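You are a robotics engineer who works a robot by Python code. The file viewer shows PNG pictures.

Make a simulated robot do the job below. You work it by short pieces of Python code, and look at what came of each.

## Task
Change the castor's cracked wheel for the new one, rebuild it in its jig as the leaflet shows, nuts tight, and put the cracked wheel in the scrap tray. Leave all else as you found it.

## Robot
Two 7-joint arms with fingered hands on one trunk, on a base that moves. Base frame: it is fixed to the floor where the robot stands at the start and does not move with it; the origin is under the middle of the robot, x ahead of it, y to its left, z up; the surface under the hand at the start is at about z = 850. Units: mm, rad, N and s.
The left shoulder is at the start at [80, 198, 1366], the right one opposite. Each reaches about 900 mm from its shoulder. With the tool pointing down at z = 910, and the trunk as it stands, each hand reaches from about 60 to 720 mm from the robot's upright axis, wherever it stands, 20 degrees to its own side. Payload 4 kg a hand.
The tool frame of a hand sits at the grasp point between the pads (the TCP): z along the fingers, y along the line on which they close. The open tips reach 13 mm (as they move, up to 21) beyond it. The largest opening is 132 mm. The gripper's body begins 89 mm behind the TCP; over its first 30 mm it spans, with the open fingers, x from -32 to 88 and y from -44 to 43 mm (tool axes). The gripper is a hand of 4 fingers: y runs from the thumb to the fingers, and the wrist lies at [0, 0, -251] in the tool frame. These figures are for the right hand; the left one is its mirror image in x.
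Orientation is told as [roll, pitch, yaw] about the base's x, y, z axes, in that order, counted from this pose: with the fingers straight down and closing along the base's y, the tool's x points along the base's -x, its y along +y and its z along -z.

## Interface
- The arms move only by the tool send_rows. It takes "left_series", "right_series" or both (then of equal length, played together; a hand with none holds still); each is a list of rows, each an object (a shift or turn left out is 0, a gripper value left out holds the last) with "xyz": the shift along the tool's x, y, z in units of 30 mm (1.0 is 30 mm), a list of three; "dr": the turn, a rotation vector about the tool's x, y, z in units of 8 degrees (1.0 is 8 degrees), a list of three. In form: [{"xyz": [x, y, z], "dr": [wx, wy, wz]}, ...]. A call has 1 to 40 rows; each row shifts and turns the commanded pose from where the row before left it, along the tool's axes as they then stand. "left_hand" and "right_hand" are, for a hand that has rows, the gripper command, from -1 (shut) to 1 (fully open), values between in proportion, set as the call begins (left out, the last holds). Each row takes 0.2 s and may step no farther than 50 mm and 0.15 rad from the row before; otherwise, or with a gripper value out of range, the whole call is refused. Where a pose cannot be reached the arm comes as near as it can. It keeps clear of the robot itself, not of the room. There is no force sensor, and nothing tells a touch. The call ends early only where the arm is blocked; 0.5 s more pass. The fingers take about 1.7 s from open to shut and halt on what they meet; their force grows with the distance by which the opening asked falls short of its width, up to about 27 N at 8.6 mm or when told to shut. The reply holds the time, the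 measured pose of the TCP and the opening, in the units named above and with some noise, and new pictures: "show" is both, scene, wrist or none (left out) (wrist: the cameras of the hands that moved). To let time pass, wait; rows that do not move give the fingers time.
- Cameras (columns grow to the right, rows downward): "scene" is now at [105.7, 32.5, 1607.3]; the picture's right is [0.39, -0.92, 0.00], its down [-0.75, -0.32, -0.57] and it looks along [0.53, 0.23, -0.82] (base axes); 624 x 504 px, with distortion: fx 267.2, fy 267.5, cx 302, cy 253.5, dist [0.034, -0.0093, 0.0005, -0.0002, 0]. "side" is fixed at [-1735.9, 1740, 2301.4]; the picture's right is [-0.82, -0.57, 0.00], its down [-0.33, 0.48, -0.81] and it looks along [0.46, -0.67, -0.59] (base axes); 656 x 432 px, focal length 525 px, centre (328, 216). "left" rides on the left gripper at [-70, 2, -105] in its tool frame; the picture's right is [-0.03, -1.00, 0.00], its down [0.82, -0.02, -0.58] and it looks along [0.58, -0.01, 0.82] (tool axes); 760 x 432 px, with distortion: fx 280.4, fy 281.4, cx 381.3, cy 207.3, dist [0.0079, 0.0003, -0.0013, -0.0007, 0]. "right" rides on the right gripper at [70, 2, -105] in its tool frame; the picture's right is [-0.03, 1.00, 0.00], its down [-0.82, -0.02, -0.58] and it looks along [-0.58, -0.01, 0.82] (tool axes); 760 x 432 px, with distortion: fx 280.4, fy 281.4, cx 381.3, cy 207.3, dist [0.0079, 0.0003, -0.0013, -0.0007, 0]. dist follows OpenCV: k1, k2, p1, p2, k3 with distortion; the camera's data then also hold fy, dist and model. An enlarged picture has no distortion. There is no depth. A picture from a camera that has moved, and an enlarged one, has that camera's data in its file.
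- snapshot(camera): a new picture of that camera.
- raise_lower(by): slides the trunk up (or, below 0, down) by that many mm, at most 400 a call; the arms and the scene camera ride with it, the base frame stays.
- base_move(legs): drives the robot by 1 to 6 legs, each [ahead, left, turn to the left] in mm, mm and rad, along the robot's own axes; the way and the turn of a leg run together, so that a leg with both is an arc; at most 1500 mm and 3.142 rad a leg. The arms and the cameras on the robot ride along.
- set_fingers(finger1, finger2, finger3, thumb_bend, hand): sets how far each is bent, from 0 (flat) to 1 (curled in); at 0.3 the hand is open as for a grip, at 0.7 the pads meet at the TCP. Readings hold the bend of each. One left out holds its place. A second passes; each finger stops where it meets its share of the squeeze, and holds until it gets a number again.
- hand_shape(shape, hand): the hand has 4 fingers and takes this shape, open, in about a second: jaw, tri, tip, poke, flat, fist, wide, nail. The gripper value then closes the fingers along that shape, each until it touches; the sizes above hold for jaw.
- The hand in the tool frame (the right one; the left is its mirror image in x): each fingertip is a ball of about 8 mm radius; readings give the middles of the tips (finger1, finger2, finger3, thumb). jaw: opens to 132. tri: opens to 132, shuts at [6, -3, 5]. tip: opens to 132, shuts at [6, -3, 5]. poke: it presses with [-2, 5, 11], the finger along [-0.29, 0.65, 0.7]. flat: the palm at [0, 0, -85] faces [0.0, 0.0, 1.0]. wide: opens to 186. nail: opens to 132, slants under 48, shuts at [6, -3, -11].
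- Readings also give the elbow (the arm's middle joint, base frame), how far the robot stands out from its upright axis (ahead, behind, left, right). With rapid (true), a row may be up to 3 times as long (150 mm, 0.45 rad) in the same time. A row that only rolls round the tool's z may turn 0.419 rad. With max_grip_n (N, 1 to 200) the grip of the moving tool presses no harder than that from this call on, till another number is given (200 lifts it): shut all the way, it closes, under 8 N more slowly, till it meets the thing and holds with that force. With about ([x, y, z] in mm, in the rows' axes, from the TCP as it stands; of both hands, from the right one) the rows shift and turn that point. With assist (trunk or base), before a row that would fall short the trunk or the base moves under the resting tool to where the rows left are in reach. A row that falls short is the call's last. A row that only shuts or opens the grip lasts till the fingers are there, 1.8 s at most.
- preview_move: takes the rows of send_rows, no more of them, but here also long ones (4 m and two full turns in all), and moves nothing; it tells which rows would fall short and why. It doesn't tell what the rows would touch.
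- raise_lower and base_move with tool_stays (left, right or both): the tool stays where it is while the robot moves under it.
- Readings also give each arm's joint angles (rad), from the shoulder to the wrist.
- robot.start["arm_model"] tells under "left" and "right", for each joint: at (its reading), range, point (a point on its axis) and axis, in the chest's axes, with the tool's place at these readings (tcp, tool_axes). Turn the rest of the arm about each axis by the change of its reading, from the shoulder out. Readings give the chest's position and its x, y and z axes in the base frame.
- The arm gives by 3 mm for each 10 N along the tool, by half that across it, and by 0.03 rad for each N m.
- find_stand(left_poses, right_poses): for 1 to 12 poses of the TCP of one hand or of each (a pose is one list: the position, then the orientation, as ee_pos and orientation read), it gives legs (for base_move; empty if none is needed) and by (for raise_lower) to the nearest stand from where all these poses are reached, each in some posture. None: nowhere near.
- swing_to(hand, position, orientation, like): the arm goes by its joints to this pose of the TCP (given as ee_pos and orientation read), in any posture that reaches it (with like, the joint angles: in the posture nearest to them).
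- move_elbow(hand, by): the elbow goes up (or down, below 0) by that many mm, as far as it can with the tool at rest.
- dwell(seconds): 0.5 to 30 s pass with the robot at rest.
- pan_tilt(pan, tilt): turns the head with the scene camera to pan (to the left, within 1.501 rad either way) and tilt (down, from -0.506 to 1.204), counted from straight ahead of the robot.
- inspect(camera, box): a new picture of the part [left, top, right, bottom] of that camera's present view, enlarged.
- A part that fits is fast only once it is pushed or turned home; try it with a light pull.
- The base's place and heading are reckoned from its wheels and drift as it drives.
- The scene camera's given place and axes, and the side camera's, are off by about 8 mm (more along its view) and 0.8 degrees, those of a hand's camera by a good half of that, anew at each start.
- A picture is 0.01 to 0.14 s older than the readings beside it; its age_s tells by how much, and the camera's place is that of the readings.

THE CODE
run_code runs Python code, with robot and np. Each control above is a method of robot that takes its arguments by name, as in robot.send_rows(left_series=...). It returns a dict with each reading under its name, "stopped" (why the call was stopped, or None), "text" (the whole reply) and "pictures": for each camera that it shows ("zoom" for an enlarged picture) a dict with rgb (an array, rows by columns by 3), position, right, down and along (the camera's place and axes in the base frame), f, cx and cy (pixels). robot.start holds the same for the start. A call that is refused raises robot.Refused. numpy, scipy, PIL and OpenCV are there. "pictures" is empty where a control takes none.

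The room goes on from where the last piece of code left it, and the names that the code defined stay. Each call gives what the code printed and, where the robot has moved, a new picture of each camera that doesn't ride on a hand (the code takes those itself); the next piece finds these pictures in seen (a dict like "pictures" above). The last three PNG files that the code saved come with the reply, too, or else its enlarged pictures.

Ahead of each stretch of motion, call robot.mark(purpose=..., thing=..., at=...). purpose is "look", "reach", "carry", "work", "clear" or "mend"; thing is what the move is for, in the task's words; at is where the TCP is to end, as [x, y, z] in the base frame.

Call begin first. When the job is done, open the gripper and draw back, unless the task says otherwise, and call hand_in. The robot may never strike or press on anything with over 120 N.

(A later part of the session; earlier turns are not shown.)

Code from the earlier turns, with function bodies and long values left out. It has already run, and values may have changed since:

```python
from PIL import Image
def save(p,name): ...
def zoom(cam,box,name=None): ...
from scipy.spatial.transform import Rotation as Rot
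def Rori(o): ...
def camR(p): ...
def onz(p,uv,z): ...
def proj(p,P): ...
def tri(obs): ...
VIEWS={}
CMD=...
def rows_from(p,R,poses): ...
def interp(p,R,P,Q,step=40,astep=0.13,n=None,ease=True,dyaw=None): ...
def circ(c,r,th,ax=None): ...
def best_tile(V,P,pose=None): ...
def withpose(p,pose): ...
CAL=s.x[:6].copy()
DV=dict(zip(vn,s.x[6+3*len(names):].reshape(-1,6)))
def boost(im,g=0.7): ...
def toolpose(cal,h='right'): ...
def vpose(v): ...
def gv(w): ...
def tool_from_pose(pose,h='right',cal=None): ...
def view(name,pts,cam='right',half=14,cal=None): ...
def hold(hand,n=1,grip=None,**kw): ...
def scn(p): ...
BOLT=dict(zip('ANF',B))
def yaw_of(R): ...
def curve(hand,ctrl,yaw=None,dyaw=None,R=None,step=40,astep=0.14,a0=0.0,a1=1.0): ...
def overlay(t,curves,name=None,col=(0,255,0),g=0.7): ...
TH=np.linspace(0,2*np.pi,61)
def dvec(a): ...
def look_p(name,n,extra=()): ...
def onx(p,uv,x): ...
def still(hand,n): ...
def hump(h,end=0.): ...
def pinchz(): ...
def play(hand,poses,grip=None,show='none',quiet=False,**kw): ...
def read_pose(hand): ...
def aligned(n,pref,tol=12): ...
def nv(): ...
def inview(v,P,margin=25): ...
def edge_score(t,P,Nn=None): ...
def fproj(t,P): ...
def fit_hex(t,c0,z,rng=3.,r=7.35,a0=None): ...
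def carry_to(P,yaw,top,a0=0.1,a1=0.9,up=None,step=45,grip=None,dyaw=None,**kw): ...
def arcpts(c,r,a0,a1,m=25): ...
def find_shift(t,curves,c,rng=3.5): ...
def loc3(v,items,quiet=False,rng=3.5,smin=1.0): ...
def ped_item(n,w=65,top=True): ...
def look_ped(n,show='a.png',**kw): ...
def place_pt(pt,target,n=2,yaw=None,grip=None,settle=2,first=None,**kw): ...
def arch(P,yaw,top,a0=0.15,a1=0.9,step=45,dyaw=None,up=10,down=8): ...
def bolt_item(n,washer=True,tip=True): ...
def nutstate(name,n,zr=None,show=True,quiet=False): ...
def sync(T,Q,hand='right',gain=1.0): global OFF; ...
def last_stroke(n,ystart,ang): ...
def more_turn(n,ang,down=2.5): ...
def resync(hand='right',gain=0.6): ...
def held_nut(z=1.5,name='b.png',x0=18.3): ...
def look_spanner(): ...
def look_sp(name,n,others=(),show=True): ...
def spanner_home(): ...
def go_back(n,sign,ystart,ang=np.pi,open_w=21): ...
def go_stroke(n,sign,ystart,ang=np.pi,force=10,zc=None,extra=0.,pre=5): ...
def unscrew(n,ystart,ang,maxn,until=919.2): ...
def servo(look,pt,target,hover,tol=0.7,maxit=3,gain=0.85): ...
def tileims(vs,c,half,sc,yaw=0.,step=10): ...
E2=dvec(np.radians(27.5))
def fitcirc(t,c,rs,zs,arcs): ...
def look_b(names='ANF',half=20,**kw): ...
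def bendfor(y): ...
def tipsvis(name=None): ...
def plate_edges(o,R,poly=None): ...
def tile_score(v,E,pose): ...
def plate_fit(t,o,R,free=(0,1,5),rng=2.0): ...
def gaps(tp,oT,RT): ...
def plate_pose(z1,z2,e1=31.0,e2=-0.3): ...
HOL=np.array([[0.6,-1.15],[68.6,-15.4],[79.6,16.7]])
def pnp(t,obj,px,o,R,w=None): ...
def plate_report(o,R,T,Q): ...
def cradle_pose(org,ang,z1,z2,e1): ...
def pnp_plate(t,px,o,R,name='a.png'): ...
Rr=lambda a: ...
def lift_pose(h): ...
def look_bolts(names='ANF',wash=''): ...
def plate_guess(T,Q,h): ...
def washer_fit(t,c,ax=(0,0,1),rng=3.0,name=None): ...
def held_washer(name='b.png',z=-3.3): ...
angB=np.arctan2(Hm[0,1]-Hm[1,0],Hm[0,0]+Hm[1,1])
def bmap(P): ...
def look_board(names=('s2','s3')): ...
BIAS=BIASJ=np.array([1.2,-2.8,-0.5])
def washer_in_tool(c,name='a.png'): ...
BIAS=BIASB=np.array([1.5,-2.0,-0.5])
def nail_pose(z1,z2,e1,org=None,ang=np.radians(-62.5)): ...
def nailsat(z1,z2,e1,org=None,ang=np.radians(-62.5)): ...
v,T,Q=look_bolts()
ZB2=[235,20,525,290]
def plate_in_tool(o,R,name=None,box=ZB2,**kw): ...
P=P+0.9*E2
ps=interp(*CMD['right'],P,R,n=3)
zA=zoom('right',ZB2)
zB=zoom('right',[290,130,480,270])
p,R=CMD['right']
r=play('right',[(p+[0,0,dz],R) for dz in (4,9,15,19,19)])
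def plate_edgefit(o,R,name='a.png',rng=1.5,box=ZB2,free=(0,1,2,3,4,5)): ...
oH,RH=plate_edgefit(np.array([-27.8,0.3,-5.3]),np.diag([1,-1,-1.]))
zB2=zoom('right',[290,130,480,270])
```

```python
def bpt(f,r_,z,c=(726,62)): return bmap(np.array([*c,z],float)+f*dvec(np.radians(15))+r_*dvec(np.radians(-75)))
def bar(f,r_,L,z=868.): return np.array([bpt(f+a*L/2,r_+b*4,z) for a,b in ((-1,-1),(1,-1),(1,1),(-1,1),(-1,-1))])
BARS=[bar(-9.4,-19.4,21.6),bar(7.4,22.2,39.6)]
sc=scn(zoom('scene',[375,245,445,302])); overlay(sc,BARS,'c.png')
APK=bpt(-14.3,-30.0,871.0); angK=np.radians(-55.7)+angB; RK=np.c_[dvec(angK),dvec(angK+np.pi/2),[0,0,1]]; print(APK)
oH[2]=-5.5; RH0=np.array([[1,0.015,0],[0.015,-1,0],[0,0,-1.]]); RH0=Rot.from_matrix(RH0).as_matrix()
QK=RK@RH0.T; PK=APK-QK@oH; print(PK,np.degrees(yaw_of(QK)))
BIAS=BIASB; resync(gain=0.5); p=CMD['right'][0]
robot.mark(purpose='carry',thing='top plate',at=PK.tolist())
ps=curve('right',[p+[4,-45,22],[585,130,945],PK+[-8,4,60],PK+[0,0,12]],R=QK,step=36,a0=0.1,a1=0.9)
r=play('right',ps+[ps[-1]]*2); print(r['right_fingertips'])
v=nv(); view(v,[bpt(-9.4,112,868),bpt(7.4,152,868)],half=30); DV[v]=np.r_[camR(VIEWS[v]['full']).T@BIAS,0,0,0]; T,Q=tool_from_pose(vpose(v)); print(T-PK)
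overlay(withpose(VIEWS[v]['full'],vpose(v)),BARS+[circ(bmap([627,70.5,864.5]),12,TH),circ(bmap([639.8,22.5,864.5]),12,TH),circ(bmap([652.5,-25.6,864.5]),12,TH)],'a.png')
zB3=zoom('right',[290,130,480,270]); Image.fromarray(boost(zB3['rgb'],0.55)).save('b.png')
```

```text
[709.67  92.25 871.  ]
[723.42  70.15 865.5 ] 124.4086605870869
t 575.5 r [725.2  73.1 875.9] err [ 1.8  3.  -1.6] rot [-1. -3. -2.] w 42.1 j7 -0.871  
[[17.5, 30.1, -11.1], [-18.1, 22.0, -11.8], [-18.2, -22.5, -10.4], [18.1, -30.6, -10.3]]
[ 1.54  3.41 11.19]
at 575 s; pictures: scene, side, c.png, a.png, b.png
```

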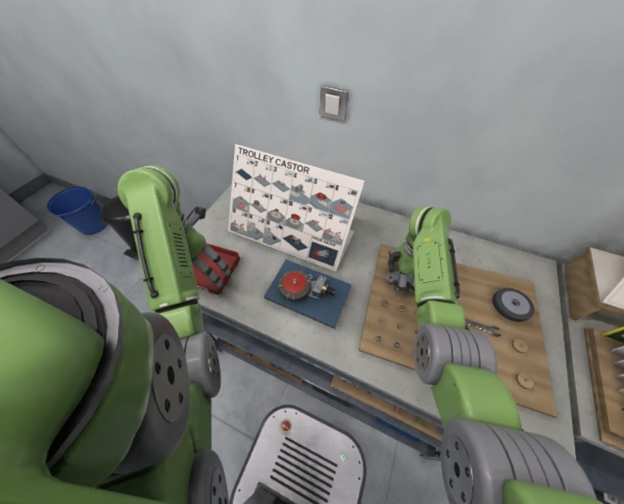

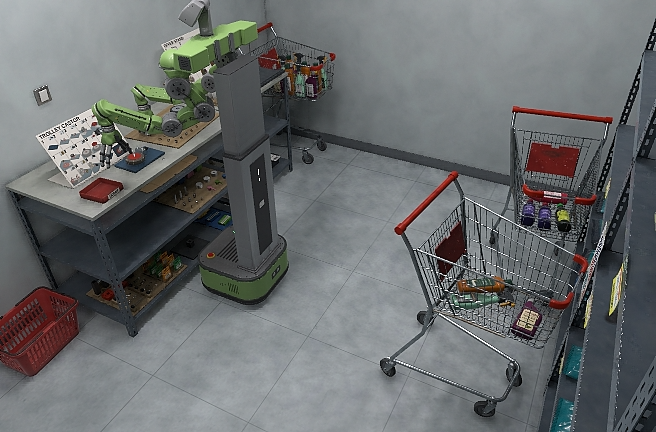

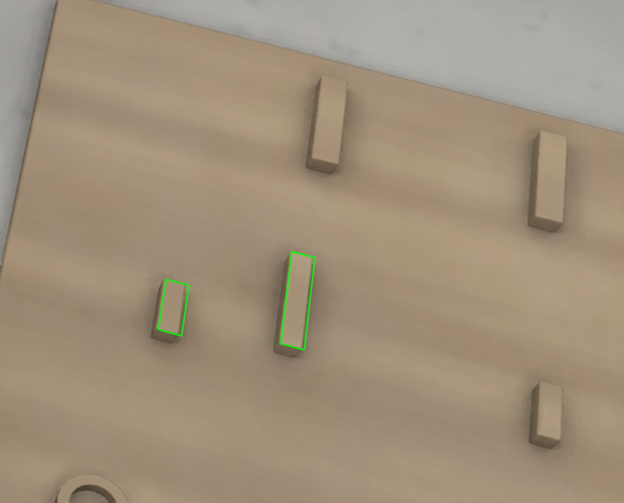

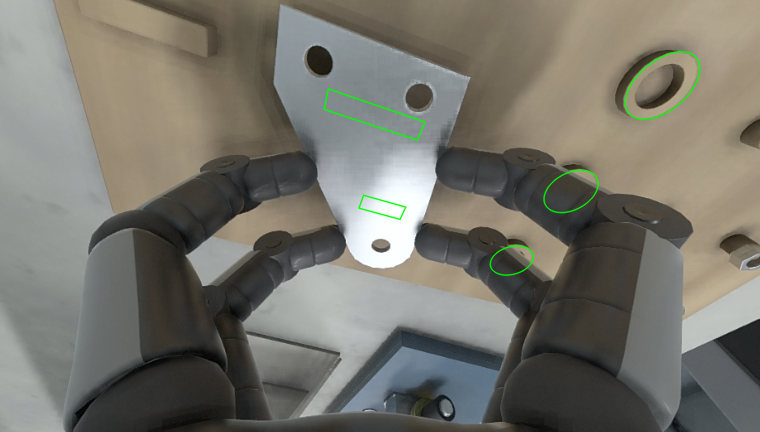

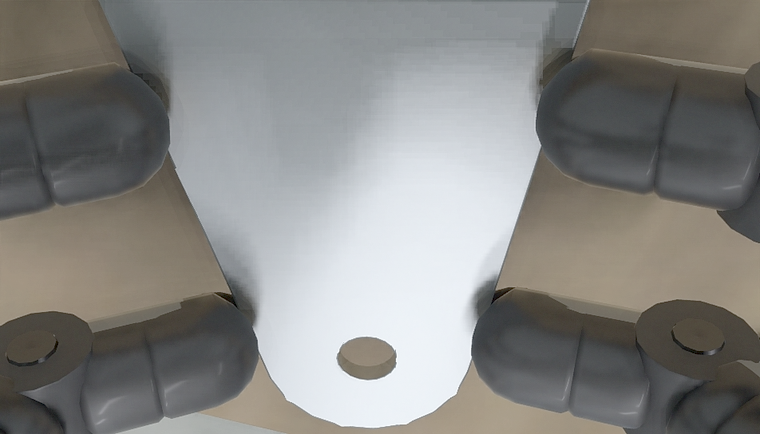

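```python
sync(T,Q,gain=0.7); Pd=PK+[0,1.2,-0.2]
ps=interp(*CMD['right'],Pd+[0,0,1.5],QK,n=3)+[(Pd,QK)]*2
r=play('right',ps)
robot.mark(purpose='clear',thing='top plate',at=(Pd+[0,0,20]).tolist())
r=hold('right',2,grip=gv(50)); print(r['right_fingertips'])
r=play('right',[(Pd+[0,0,dz],QK) for dz in (5,13,22)])
v=nv(); view(v,[APK+45*RK[:,0]],half=30); DV[v]=np.r_[camR(VIEWS[v]['full']).T@BIAS,0,0,0]; T,Q=tool_from_pose(vpose(v))
oK,RKm=plate_edgefit(Q.T@(APK+[0,1.2,0]-T),Q.T@RK,rng=2.5,free=(0,1,5)); PLATE_O=T+Q@oK; PLATE_R=Q@RKm; print(PLATE_O,np.degrees(np.arctan2(PLATE_R[1,0],PLATE_R[0,0])))
z1=zoom('scene',[270,258,340,314],'b.png'); z3=zoom('side',[118,135,160,166],'c.png')
```

```text
t 576.6 r [722.7  70.8 865.5] err [-0.7 -0.5  0.2] rot [-2.  1.  8.] w 42.1 j7 -0.867  
t 578.6 r [722.8  70.8 865.9] err [-0.6 -0.5  0.6] rot [-2.  1.  8.] w 49.9 j7 -0.867  
[[18.6, 33.2, -10.2], [-18.7, 31.0, -10.4], [-18.4, -32.1, -10.0], [18.5, -33.7, -7.9]]
t 579.8 r [724.9  70.5 887.6] err [ 1.5 -0.8  0.3] rot [-2.  1.  8.] w 49.9 j7 -0.918  
score 2.73
[710.65  91.5  871.  ] -55.84467616174145
at 580 s; pictures: scene, side, a.png, b.png, c.png
```

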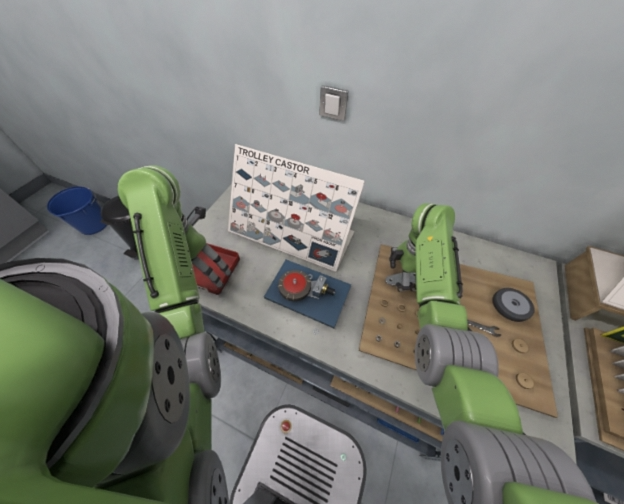

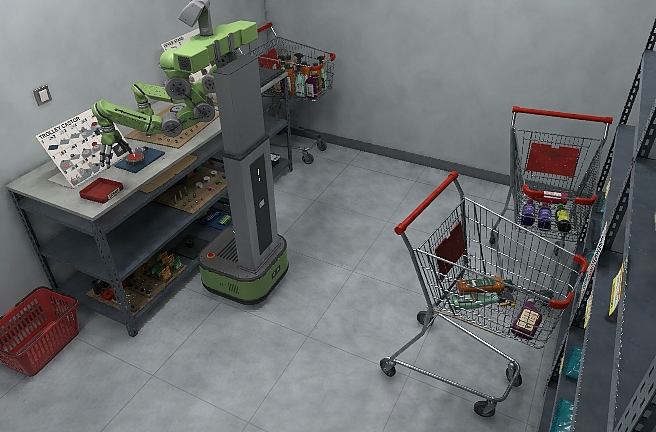

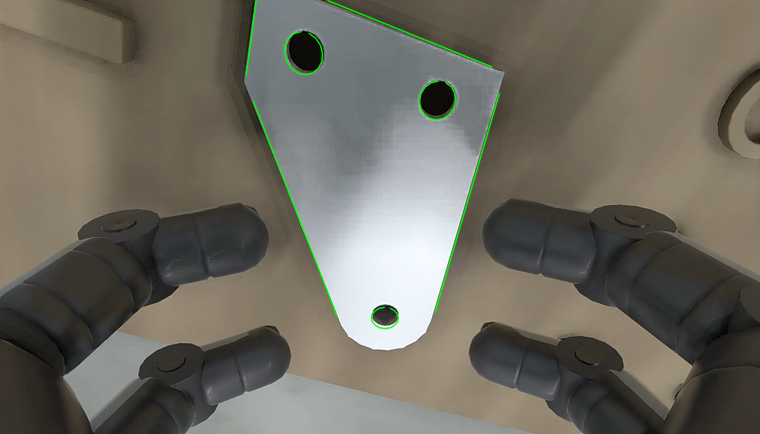

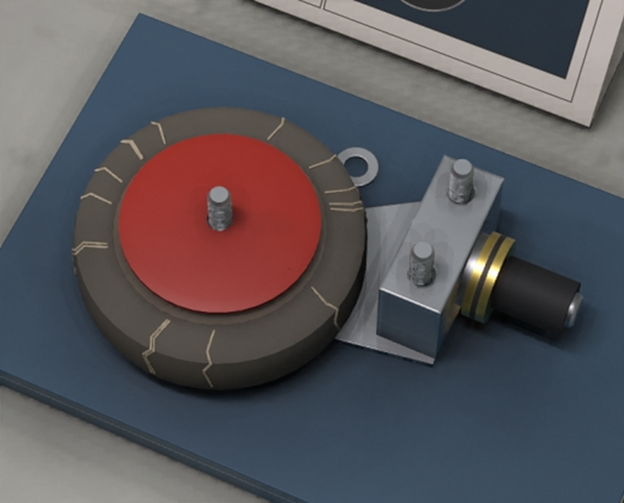

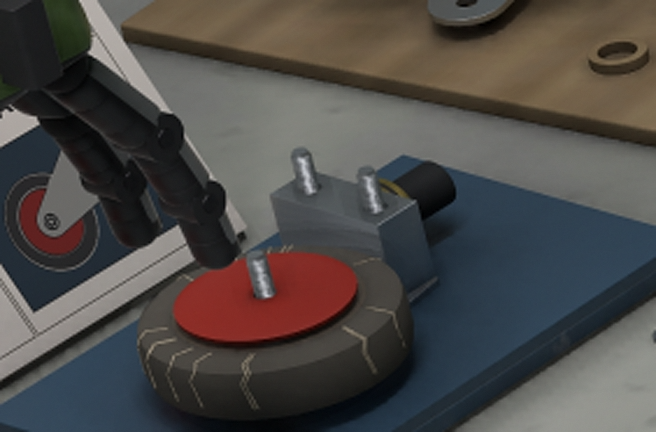

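```python
BIAS=BIASJ; resync(gain=0.5); p=CMD['right'][0]
DA=np.array([*BOLT['A'][:2],0.]); RD=Rori([0,0,np.radians(120)])
robot.mark(purpose='reach',thing='red disc',at=(DA+[0,0,899]).tolist())
ps=curve('right',[p+[-10,0,55],[585,130,965],DA+[5,-60,965],DA+[0,0,930]],R=RD,step=45)
r=play('right',ps+[ps[-1]]*2,grip=gv(55.5)); print(r['right_fingertips'],r['right_grip_width'])
v=nv(); view(v,[BOLT[n] for n in 'ANF'],half=20); T,Q=loc3(v,[bolt_item(n,washer=False) for n in 'ANF'],rng=4.0)
zw=zoom('right',[290,110,480,260]); tw=withpose(zw,vpose(v))
def fit_circle(t,c,r_,z_,arcs=((0,360),),rng=2.5,rr=0.8,name=None):
    th=np.radians(np.concatenate([np.arange(a,b,4.) for a,b in arcs])); best=(-1,)
    for rad in np.arange(r_-rr,r_+rr+1e-6,.2):
        cc=np.array([c[0],c[1],z_]); cv=[circ(cc,rad,np.radians(np.arange(a,b,4.))) for a,b in arcs]; uv,s=find_shift(t,cv,cc,rng)
        if s>best[0]: best=(s,onz(t,uv,z_),rad)
    if name: overlay(t,[circ(best[1],best[2],TH)],name)
    return best
print(fit_circle(tw,DA,33.8,900.3,name='a.png'),DA)
save(VIEWS[v]['full'],'b.png')
```

```text
t 582.5 r [524.2 329.  934.2] err [-2.2 -0.3  4.2] rot [1. 1. 2.] w 54.6 j7 -0.351  
[[17.6, 36.3, -6.8], [-18.0, 35.8, -5.3], [-17.7, -35.9, -6.0], [18.9, -35.4, -6.2]] 54.6
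w185 TCP [524.64 326.31 937.97] off [-1.77 -3.02  7.97] bias [ 2.17 -5.57  2.9 ] res [('bA', 2.8, [-2.1, 0.1]), ('bN', 1.6, [4.6, -0.2])]
(np.float64(1.1111461817967399), array([526.67, 330.  , 900.3 ]), np.float64(34.60000000000002)) [526.41 329.33   0.  ]
at 583 s; pictures: scene, side, a.png, b.png
```

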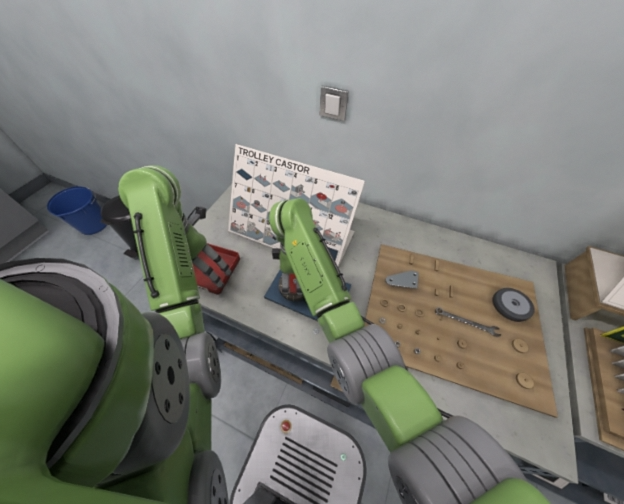

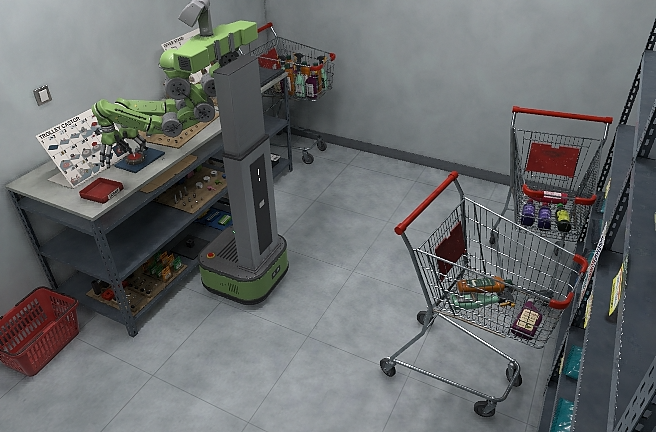

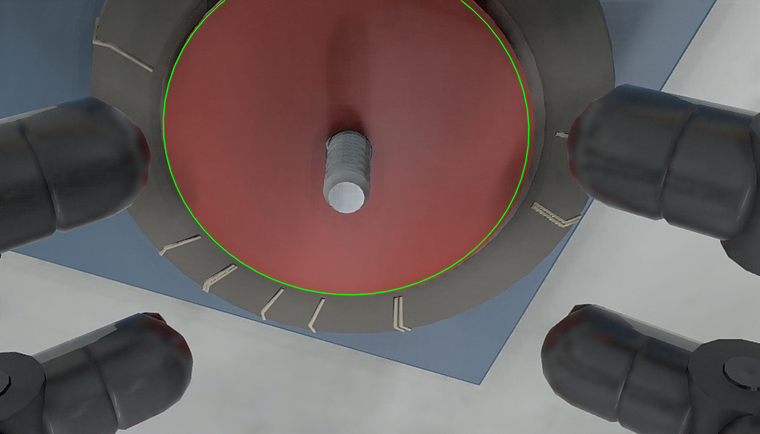

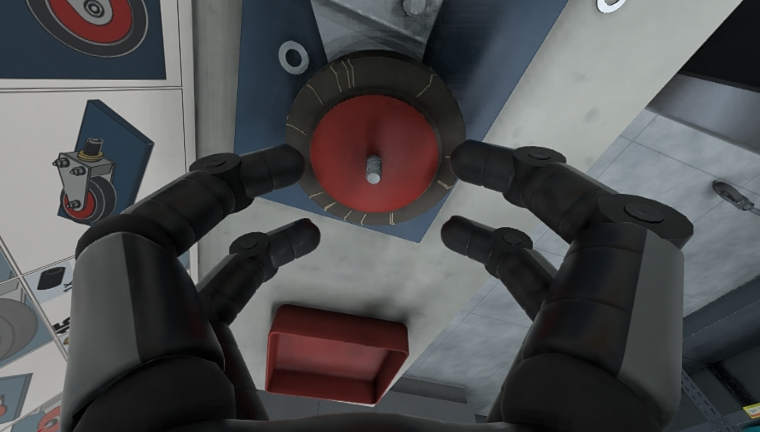

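```python
def look_A(items=()):
    v=nv(); view(v,[BOLT['A']],half=20); VIEWS[v]['tiles'].append(zoom('right',[280,90,490,260]))
    its=[bolt_item('A',washer=False)]; T,Q=loc3(v,its,rng=4.5); return v,T,Q
v,T,Q=look_A(); sync(T,Q,gain=0.75)
robot.mark(purpose='reach',thing='red disc',at=(DA+[0,0,898]).tolist())
ps=interp(*CMD['right'],DA+[0.2,0.5,906.],RD,n=4)
r=play('right',ps+[ps[-1]]*2)
v,T,Q=look_A(); print(T-DA)
tw=withpose(zoom('right',[270,110,500,290]),toolpose(CAL)); c=Q.T@(DA+[0,0,900.2]-T)
b=fit_circle(tw,c,33.9,c[2],arcs=((-22,22),(45,135),(158,202),(225,315)),rr=0.6,name='a.png'); print(b,c,r['right_fingertips'])
z3=zoom('side',[118,138,160,166],'c.png')
```

```text
w186 TCP [523.98 328.37 934.11] off [-2.43 -0.97  4.11] bias [ 1.55 -3.49 -0.96] res [('bA', 2.8, [0.0, -0.2])]
t 583.8 r [527.4 330.3 903.4] err [ 0.8  0.5 -2.6] rot [1. 1. 2.] w 54.6 j7 -0.269  
w187 TCP [527.37 330.24 903.23] off [ 0.77  0.41 -2.77] bias [ 0.73 -2.44 -0.12] res [('bA', 2.8, [0.1, 0.2])]
[  0.97   0.91 903.23]
(np.float64(1.7101680187884325), array([-0.21,  1.06,  3.03]), np.float64(33.900000000000006)) [0.31 1.3  3.03] [[17.6, 36.3, -6.8], [-18.0, 35.8, -5.3], [-17.7, -35.9, -6.0], [18.9, -35.4, -6.2]]
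at 584 s; pictures: scene, side, a.png, c.png
```

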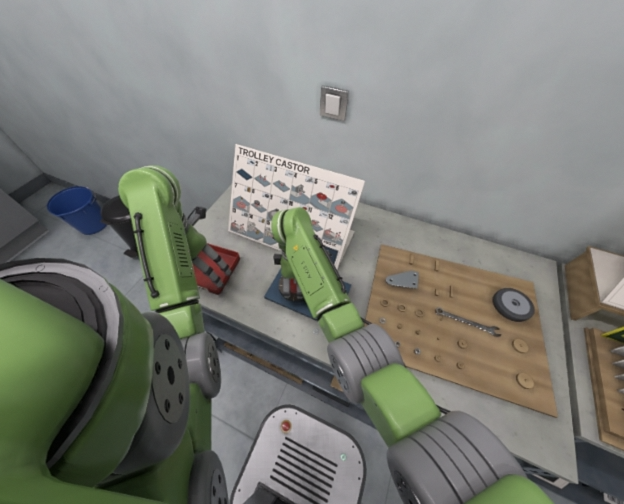

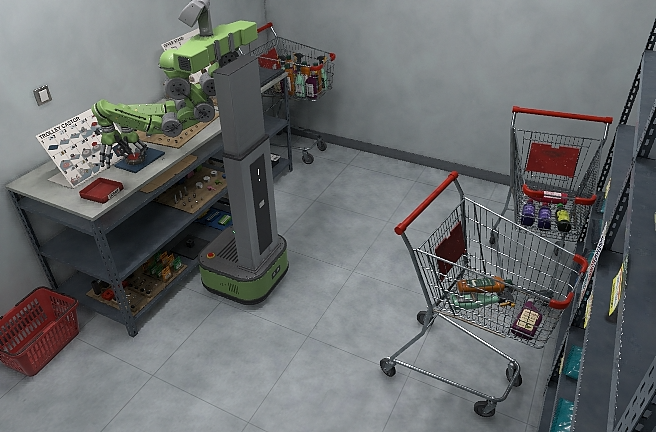

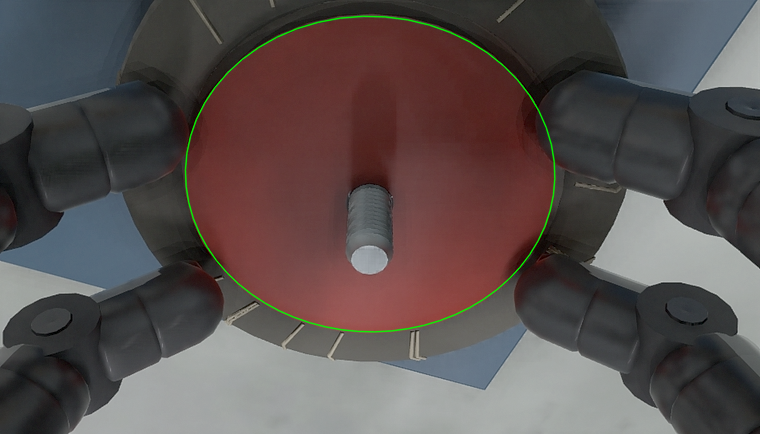

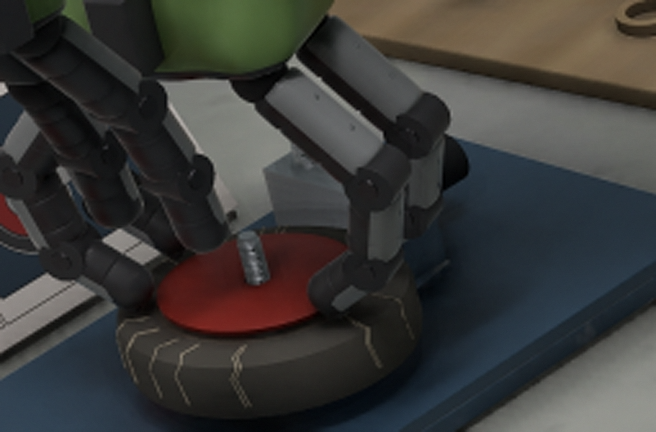

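```python
p,R=CMD['right']; P=p+R@np.array([-0.2,1.0,4.7])
r=play('right',[(p+(P-p)*0.6,R),(P,R),(P,R)]); print(r['right_fingertips'])
r=hold('right',5,grip=-1,max_grip_n=9); print(r['right_fingertips'])
zB=zoom('right',[270,110,500,290]); Image.fromarray(boost(zB['rgb'],0.6)).save('b.png')
robot.mark(purpose='carry',thing='red disc',at=(P+[0,0,25]).tolist())
r=play('right',[(P+[0,0,dz],R) for dz in (3,7,10,10)]); print(r['right_fingertips'])
zB=zoom('right',[270,110,500,290]); Image.fromarray(boost(zB['rgb'],0.6)).save('a.png')
z3=zoom('side',[118,138,160,166],'c.png')
```

```text
t 584.6 r [526.  330.5 901.2] err [ 0.3  1.  -0.1] rot [ 4. -0.  2.] w 54.4 j7 -0.262  
[[17.6, 36.3, -6.8], [-18.0, 35.8, -5.3], [-17.7, -35.9, -6.0], [18.9, -35.4, -6.2]]
t 586.0 r [526.1 331.1 898.9] err [ 0.4  1.6 -2.4] rot [ 2. -1.  2.] w 49.9 j7 -0.26  
[[17.8, 32.0, -9.5], [-18.0, 32.1, -10.7], [-18.4, -33.1, -10.8], [18.3, -33.1, -9.5]]
t 586.9 r [527.7 329.7 907.7] err [ 2.   0.2 -3.6] rot [ 2. -1.  2.] w 50.0 j7 -0.281  
[[17.8, 32.0, -9.5], [-17.8, 31.4, -9.5], [-18.2, -31.4, -10.0], [18.3, -33.1, -9.5]]
at 587 s; pictures: scene, side, b.png, a.png, c.png
```

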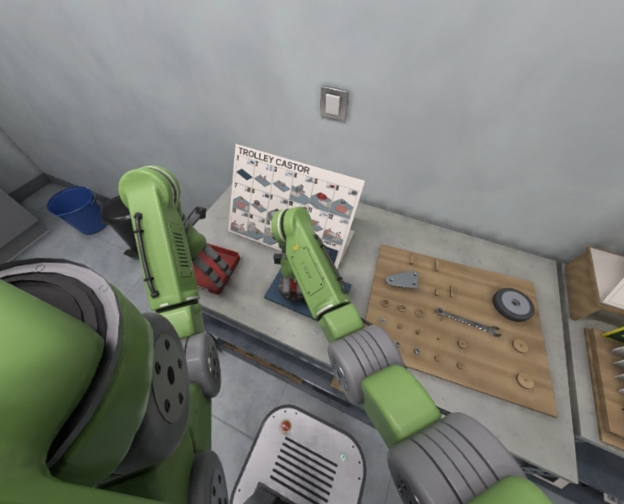

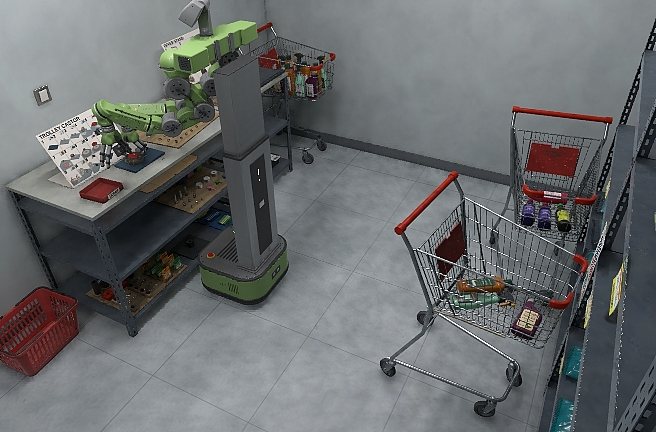

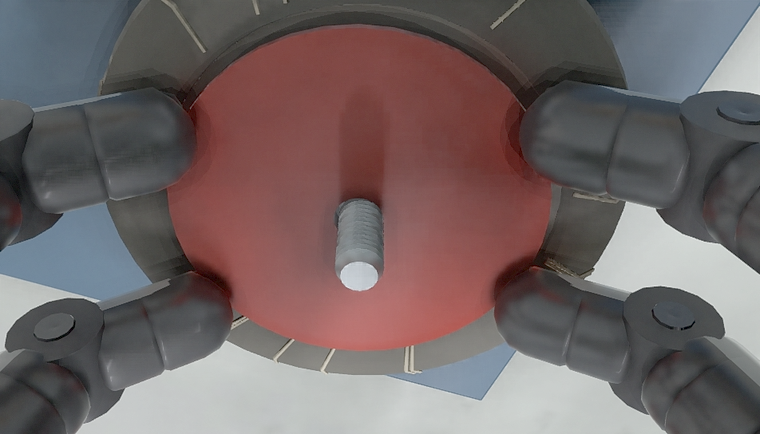

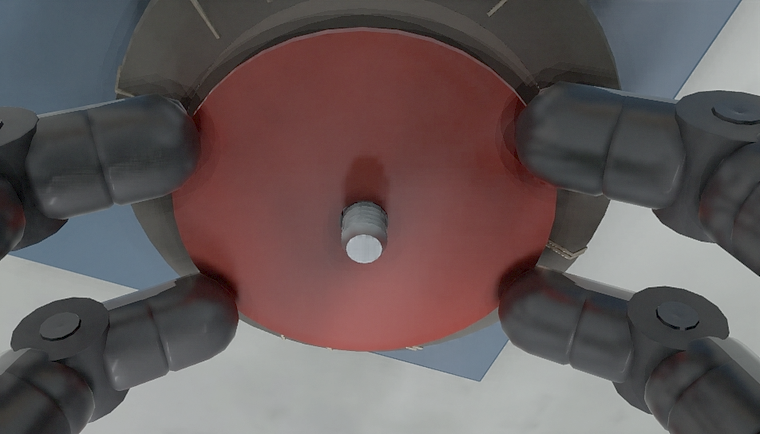

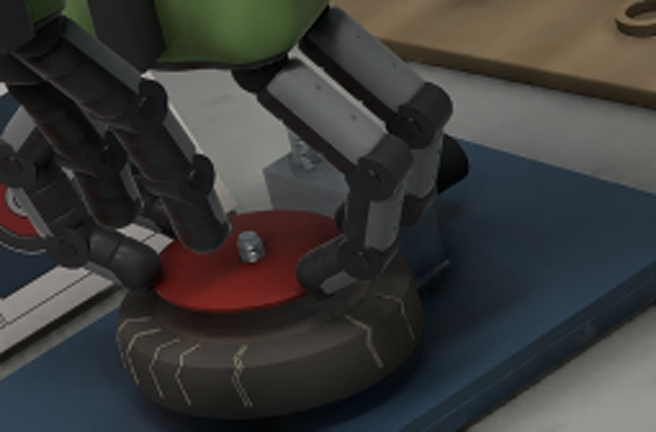

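```python
p,R=CMD['right']
r=play('right',[(p+[0,0,dz],R) for dz in (5,12,19,23,23)]); print(r['right_fingertips'])
def held_disc(name='a.png',c0=(0,0,-2.8)):
    t=withpose(zoom('right',[270,110,500,290]),toolpose(CAL))
    from scipy.optimize import minimize
    arcs=[np.radians(np.linspace(a,b,14)) for a,b in ((-40,0),(0,40),(75,105),(255,285),(140,180),(180,220))]
    def E(x):
        Rm=Rot.from_rotvec([x[3]/34,x[4]/34,0]).as_matrix(); c=np.array(c0)+x[:3]
        return np.stack([c+circ([0,0,0],33.9,a)@Rm.T for a in arcs]+[c+circ([0,0,-2.3],4.45,np.linspace(0,2*np.pi,14))@Rm.T]*2)
    f=lambda x:-edge_score(t,E(x)).mean()+0.004*(x[3]**2+x[4]**2)
    rs=np.random.RandomState(0); X=rs.uniform(-2.5,2.5,(2500,5)); X[:,3:]*=0.3; sc=np.array([f(x) for x in X]); best=None
    for k in np.argsort(sc)[:6]:
        m=minimize(f,X[k],method='Nelder-Mead',options=dict(initial_simplex=X[k]+np.vstack([np.zeros(5),0.4*np.eye(5)]),xatol=.03,fatol=1e-3,maxfev=400))
        if best is None or m.fun<best.fun: best=m
    overlay(t,list(E(best.x)),name); c=np.array(c0)+best.x[:3]; print('held disc rim centre',c,'tilt',best.x[3:]/34,'%.2f'%-best.fun); return c
dc=held_disc()
z3=zoom('side',[118,132,160,166],'c.png'); z1=zoom('scene',[270,258,340,314],'b.png')
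BIG=np.array([621.7,-295.3,867.]); RB_=Rori([0,0,np.radians(105)])
pv=robot.preview_move(right_series=rows_from(*CMD['right'],[(np.array([560,100,950.]),RB_),(BIG+[0,0,0],RB_)])); print(pv['text'][:600])
```

```text
t 588.3 r [526.8 328.7 930.7] err [ 1.1 -0.8 -3.6] rot [ 2. -1.  2.] w 49.7 j7 -0.342  
[[17.8, 32.0, -9.5], [-17.8, 31.4, -9.5], [-18.2, -31.4, -10.0], [18.3, -33.1, -9.5]]
held disc rim centre [-0.15  0.06 -2.35] tilt [0. 0.] 2.41
every row is in reach
right fingertips at the last pose, as now bent (base frame): [[595.0, -318.0, 875.0], [586.0, -284.0, 874.0], [648.0, -267.0, 875.0], [658.0, -301.0, 874.0]]
at 588 s; pictures: scene, side, a.png, c.png, b.png
```

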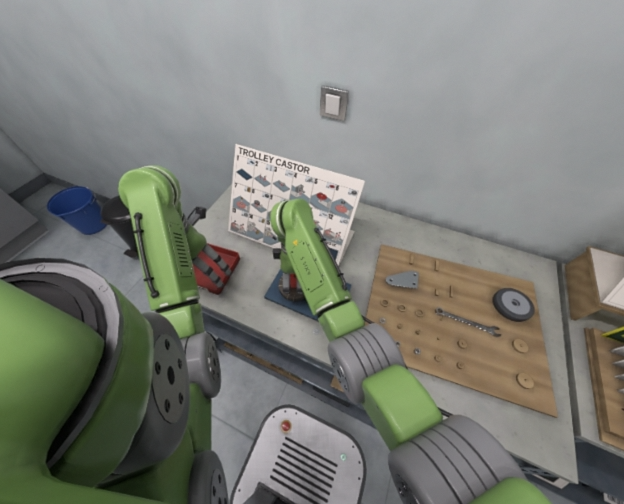

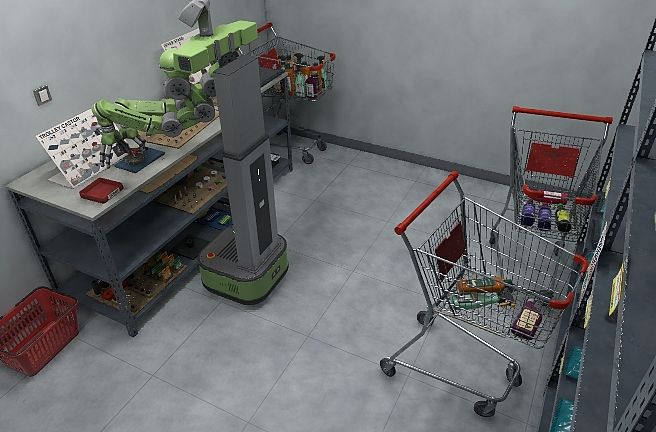

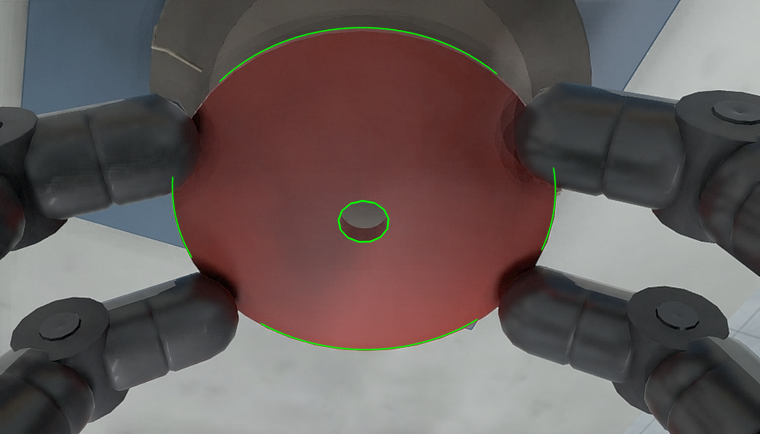

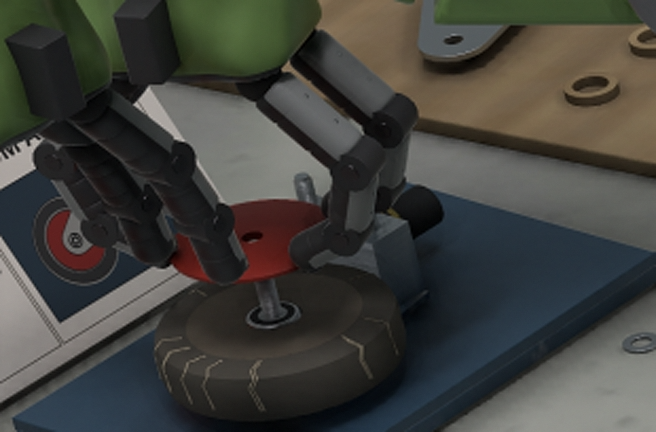

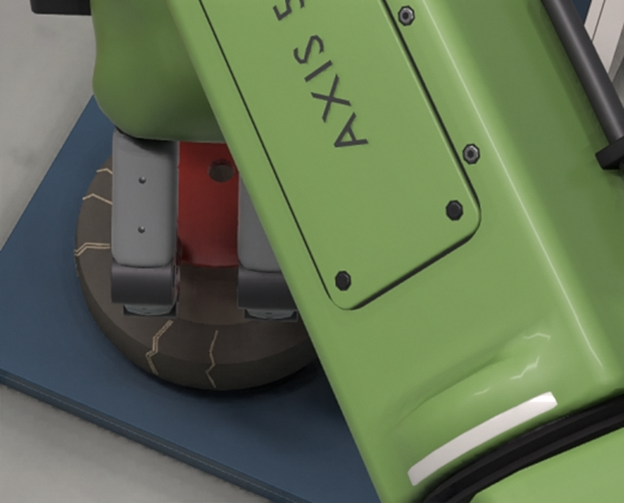

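```python
DU=dc+[0,0,1.6]; BIAS=BIASB; resync(gain=0.5); p=CMD['right'][0]
robot.mark(purpose='carry',thing='red disc',at=(BIG+[0,0,-0.8]).tolist())
ps=curve('right',[p+[0,-50,22],[580,-60,960],BIG+[-5,40,85],BIG+[0,0,62]],R=RB_,step=42,a0=0.1,a1=0.9)
r=play('right',ps+[ps[-1]]*2); print(r['right_fingertips'])
v=nv(); view(v,[BIG,np.array([709.3,-273.7,867.])],half=28); DV[v]=np.r_[camR(VIEWS[v]['full']).T@BIAS,0,0,0]; T,Q=tool_from_pose(vpose(v)); print(T)
overlay(withpose(VIEWS[v]['full'],vpose(v)),[circ(BIG,18,TH),circ([709.3,-273.7,867.],18,TH)],'a.png')
t=best_tile(VIEWS[v],BIG,vpose(v)); overlay(t,[circ(BIG,18,TH),circ(BIG-[0,0,7],18,TH)],'b.png')
z1=zoom('scene',[275,265,315,297],'c.png')
```

```text
t 593.0 r [ 622.4 -293.7  930.1] err [0.7 1.6 1.1] rot [ 3. -2. -1.] w 49.7 j7 -1.593  
[[17.8, 32.0, -9.5], [-18.6, 32.0, -10.8], [-18.2, -31.4, -10.0], [18.6, -32.5, -9.2]]
[ 622.68 -295.2   930.53]
at 593 s; pictures: scene, side, a.png, b.png, c.png
```

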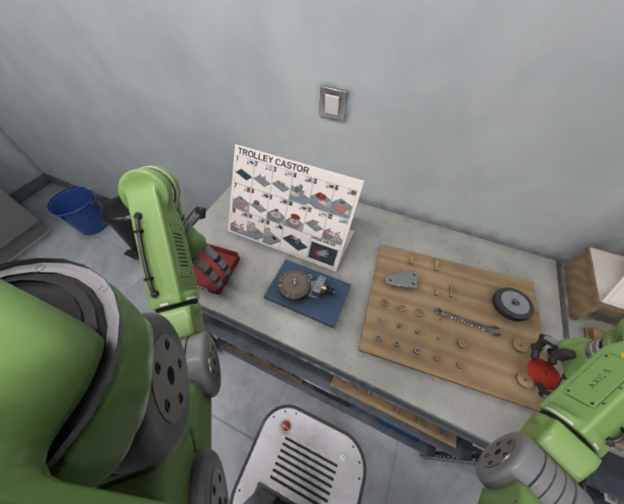

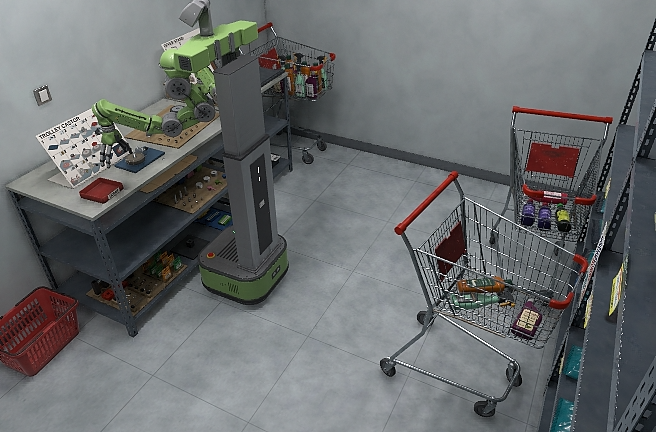

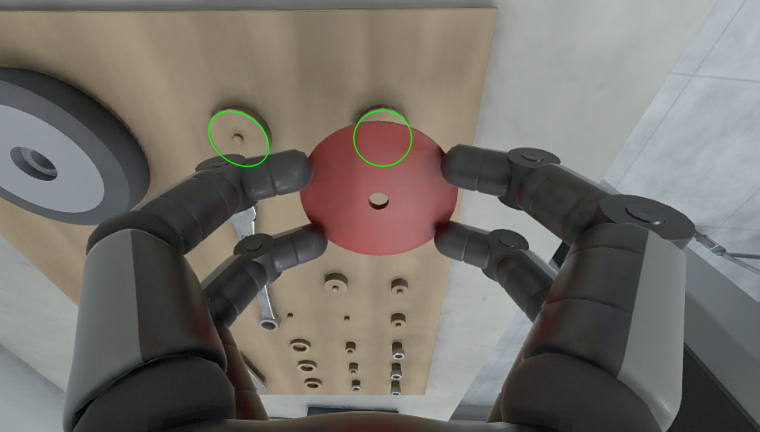

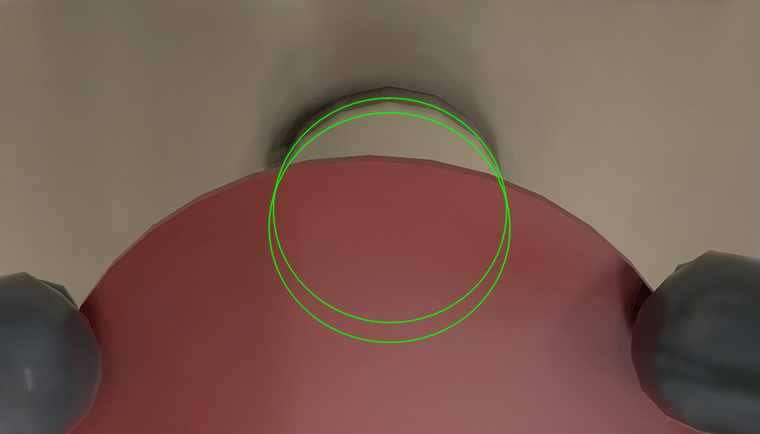

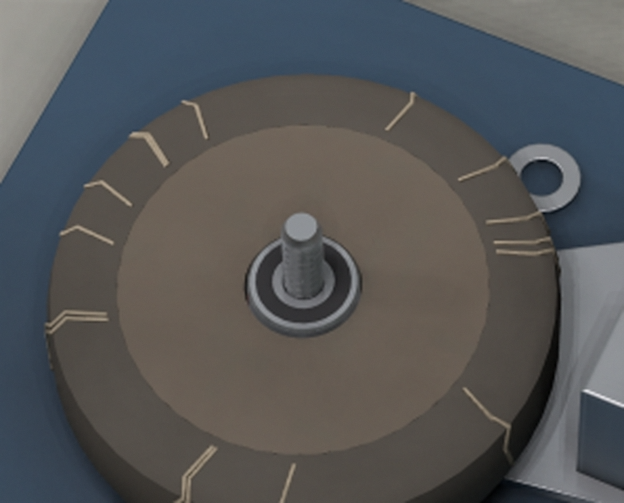

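```python
t2=best_tile(VIEWS[v],np.array([709.3,-273.7,867.]),vpose(v))
b2=fit_circle(t2,[709.3,-273.7],18.6,867.,arcs=((170,400),),rng=3,rr=1.0,name='b.png'); print(b2)
best=fit_circle(t,BIG,b2[2],867.,arcs=((235,335),),rng=3,rr=0.0); print(best)
BIG=best[1].copy(); BIG2=b2[1].copy(); RBIG=b2[2]
zw=withpose(zoom('right',[0,60,160,230]),vpose(v)); vNW=v; ZNW=zw
overlay(zw,[circ([816,-230,893],34.5,TH),circ([816,-230,893],11,TH)],'c.png')
sync(T,Q,gain=0.85); dc=held_disc(); DU=dc+[0,0,1.6]
tg=np.array([*BIG[:2],871+3.5]); P=tg-RB_@DU
ps=interp(*CMD['right'],P,RB_,step=16)
r=play('right',ps+[ps[-1]]*2)
t=withpose(zoom('right',[340,165,420,235]),toolpose(CAL)); T,Q=read_pose('right')
overlay(t,[circ(Q.T@(np.array([*BIG[:2],871.])-T),2.4,TH),circ(DU,4.4,TH)],'a.png')
```

```text
(np.float64(2.5651526702932395), array([ 708.97, -275.51,  867.  ]), np.float64(17.6))
(np.float64(2.674902205174053), array([ 621.96, -297.17,  867.  ]), np.float64(17.6))
held disc rim centre [-0.09  0.14 -2.16] tilt [ 0.   -0.02] 2.92
t 594.5 r [ 621.2 -298.3  872.1] err [-0.9 -1.1 -1.8] rot [ 2. -0. -1.] w 49.7 j7 -1.435
at 595 s; pictures: scene, side, b.png, c.png, a.png
```

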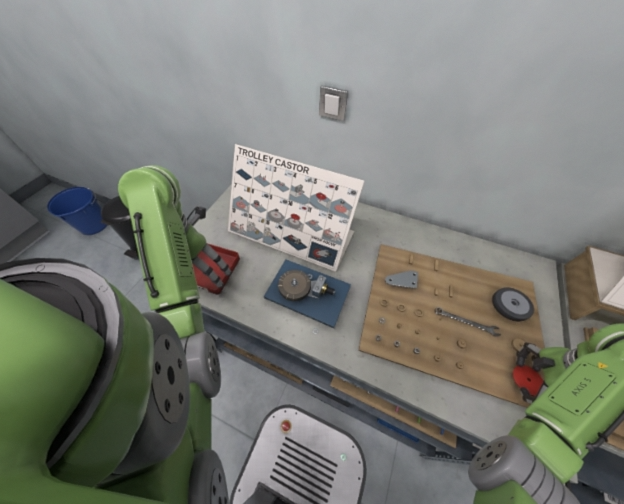

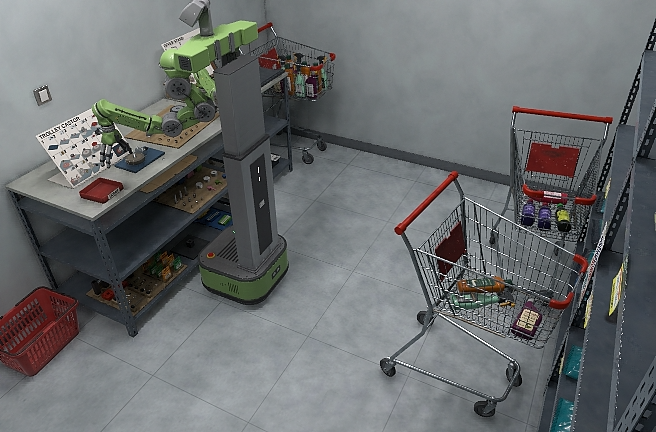

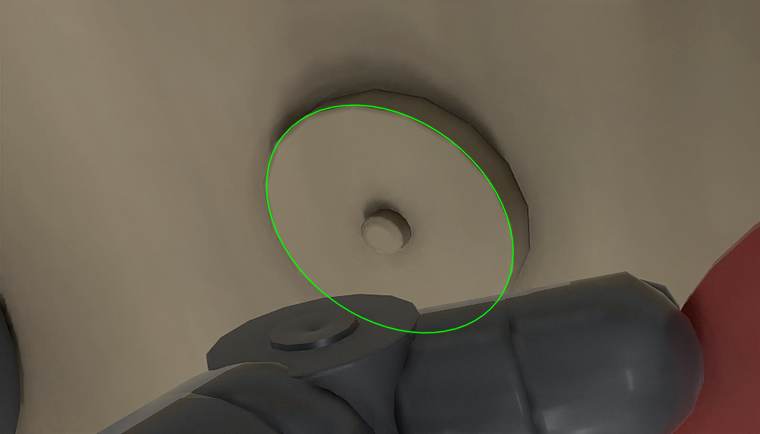

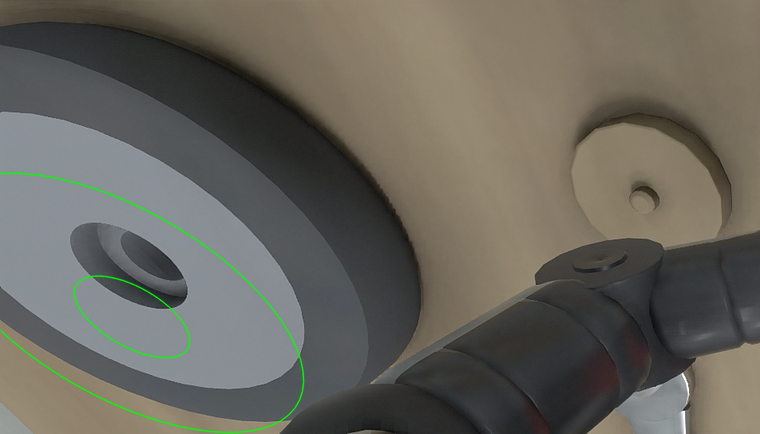

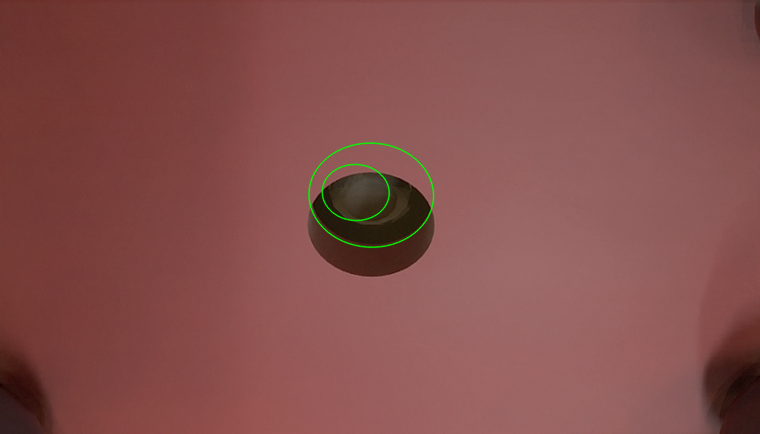

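```python
p,R=CMD['right']; P=p+R@np.array([-0.8,0,5.4])
r=play('right',[(p+R@np.array([-0.8,0,1.5]),R),(p+R@np.array([-0.8,0,4]),R),(P,R),(P,R)])
zB=zoom('right',[270,110,500,290]); Image.fromarray(boost(zB['rgb'],0.6)).save('b.png')
robot.mark(purpose='clear',thing='red disc',at=(P+[0,0,20]).tolist())
r=hold('right',2,grip=gv(56)); print(r['right_fingertips'])
r=play('right',[(P+[0,0,dz],R) for dz in (5,13,24)])
zB=zoom('right',[270,90,500,270]); Image.fromarray(boost(zB['rgb'],0.6)).save('a.png')
sc=scn(zoom('scene',[485,280,545,328]))
c1=fit_circle(sc,[816,-236],34.5,893.,rng=8,rr=0.6,name='c.png'); c2_=fit_circle(ZNW,c1[1]+[0,-4,0],c1[2],893.,arcs=((100,330),),rng=8,rr=0.4); print(c1,c2_)
NW,res=tri([(sc,proj(sc,c1[1])),(ZNW,proj(ZNW,c2_[1]))]); print(NW,res)
```

```text
t 595.4 r [ 620.3 -297.3  866.4] err [-1.6 -0.8 -2.1] rot [-2.  6.  0.] w 49.7 j7 -1.421  
t 596.6 r [ 620.3 -297.4  866.6] err [-1.6 -0.9 -1.9] rot [-2.  6.  0.] w 56.1 j7 -1.421  
[[17.6, 36.0, -4.4], [-18.1, 36.4, -4.6], [-18.1, -35.9, -5.5], [18.6, -34.9, -5.8]]
t 597.7 r [ 622.2 -296.6  891.2] err [ 0.3 -0.1 -1.3] rot [-3.  5. -1.] w 56.1 j7 -1.48  
(np.float64(2.8284271247461907), array([ 813.89, -230.47,  893.  ]), np.float64(35.100000000000016)) (np.float64(2.1673035441527766), array([ 810.82, -244.63,  893.  ]), np.float64(35.50000000000003))
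[ 823.69 -235.71  882.11] [0.44 0.44]
at 598 s; pictures: scene, side, b.png, a.png, c.png
```

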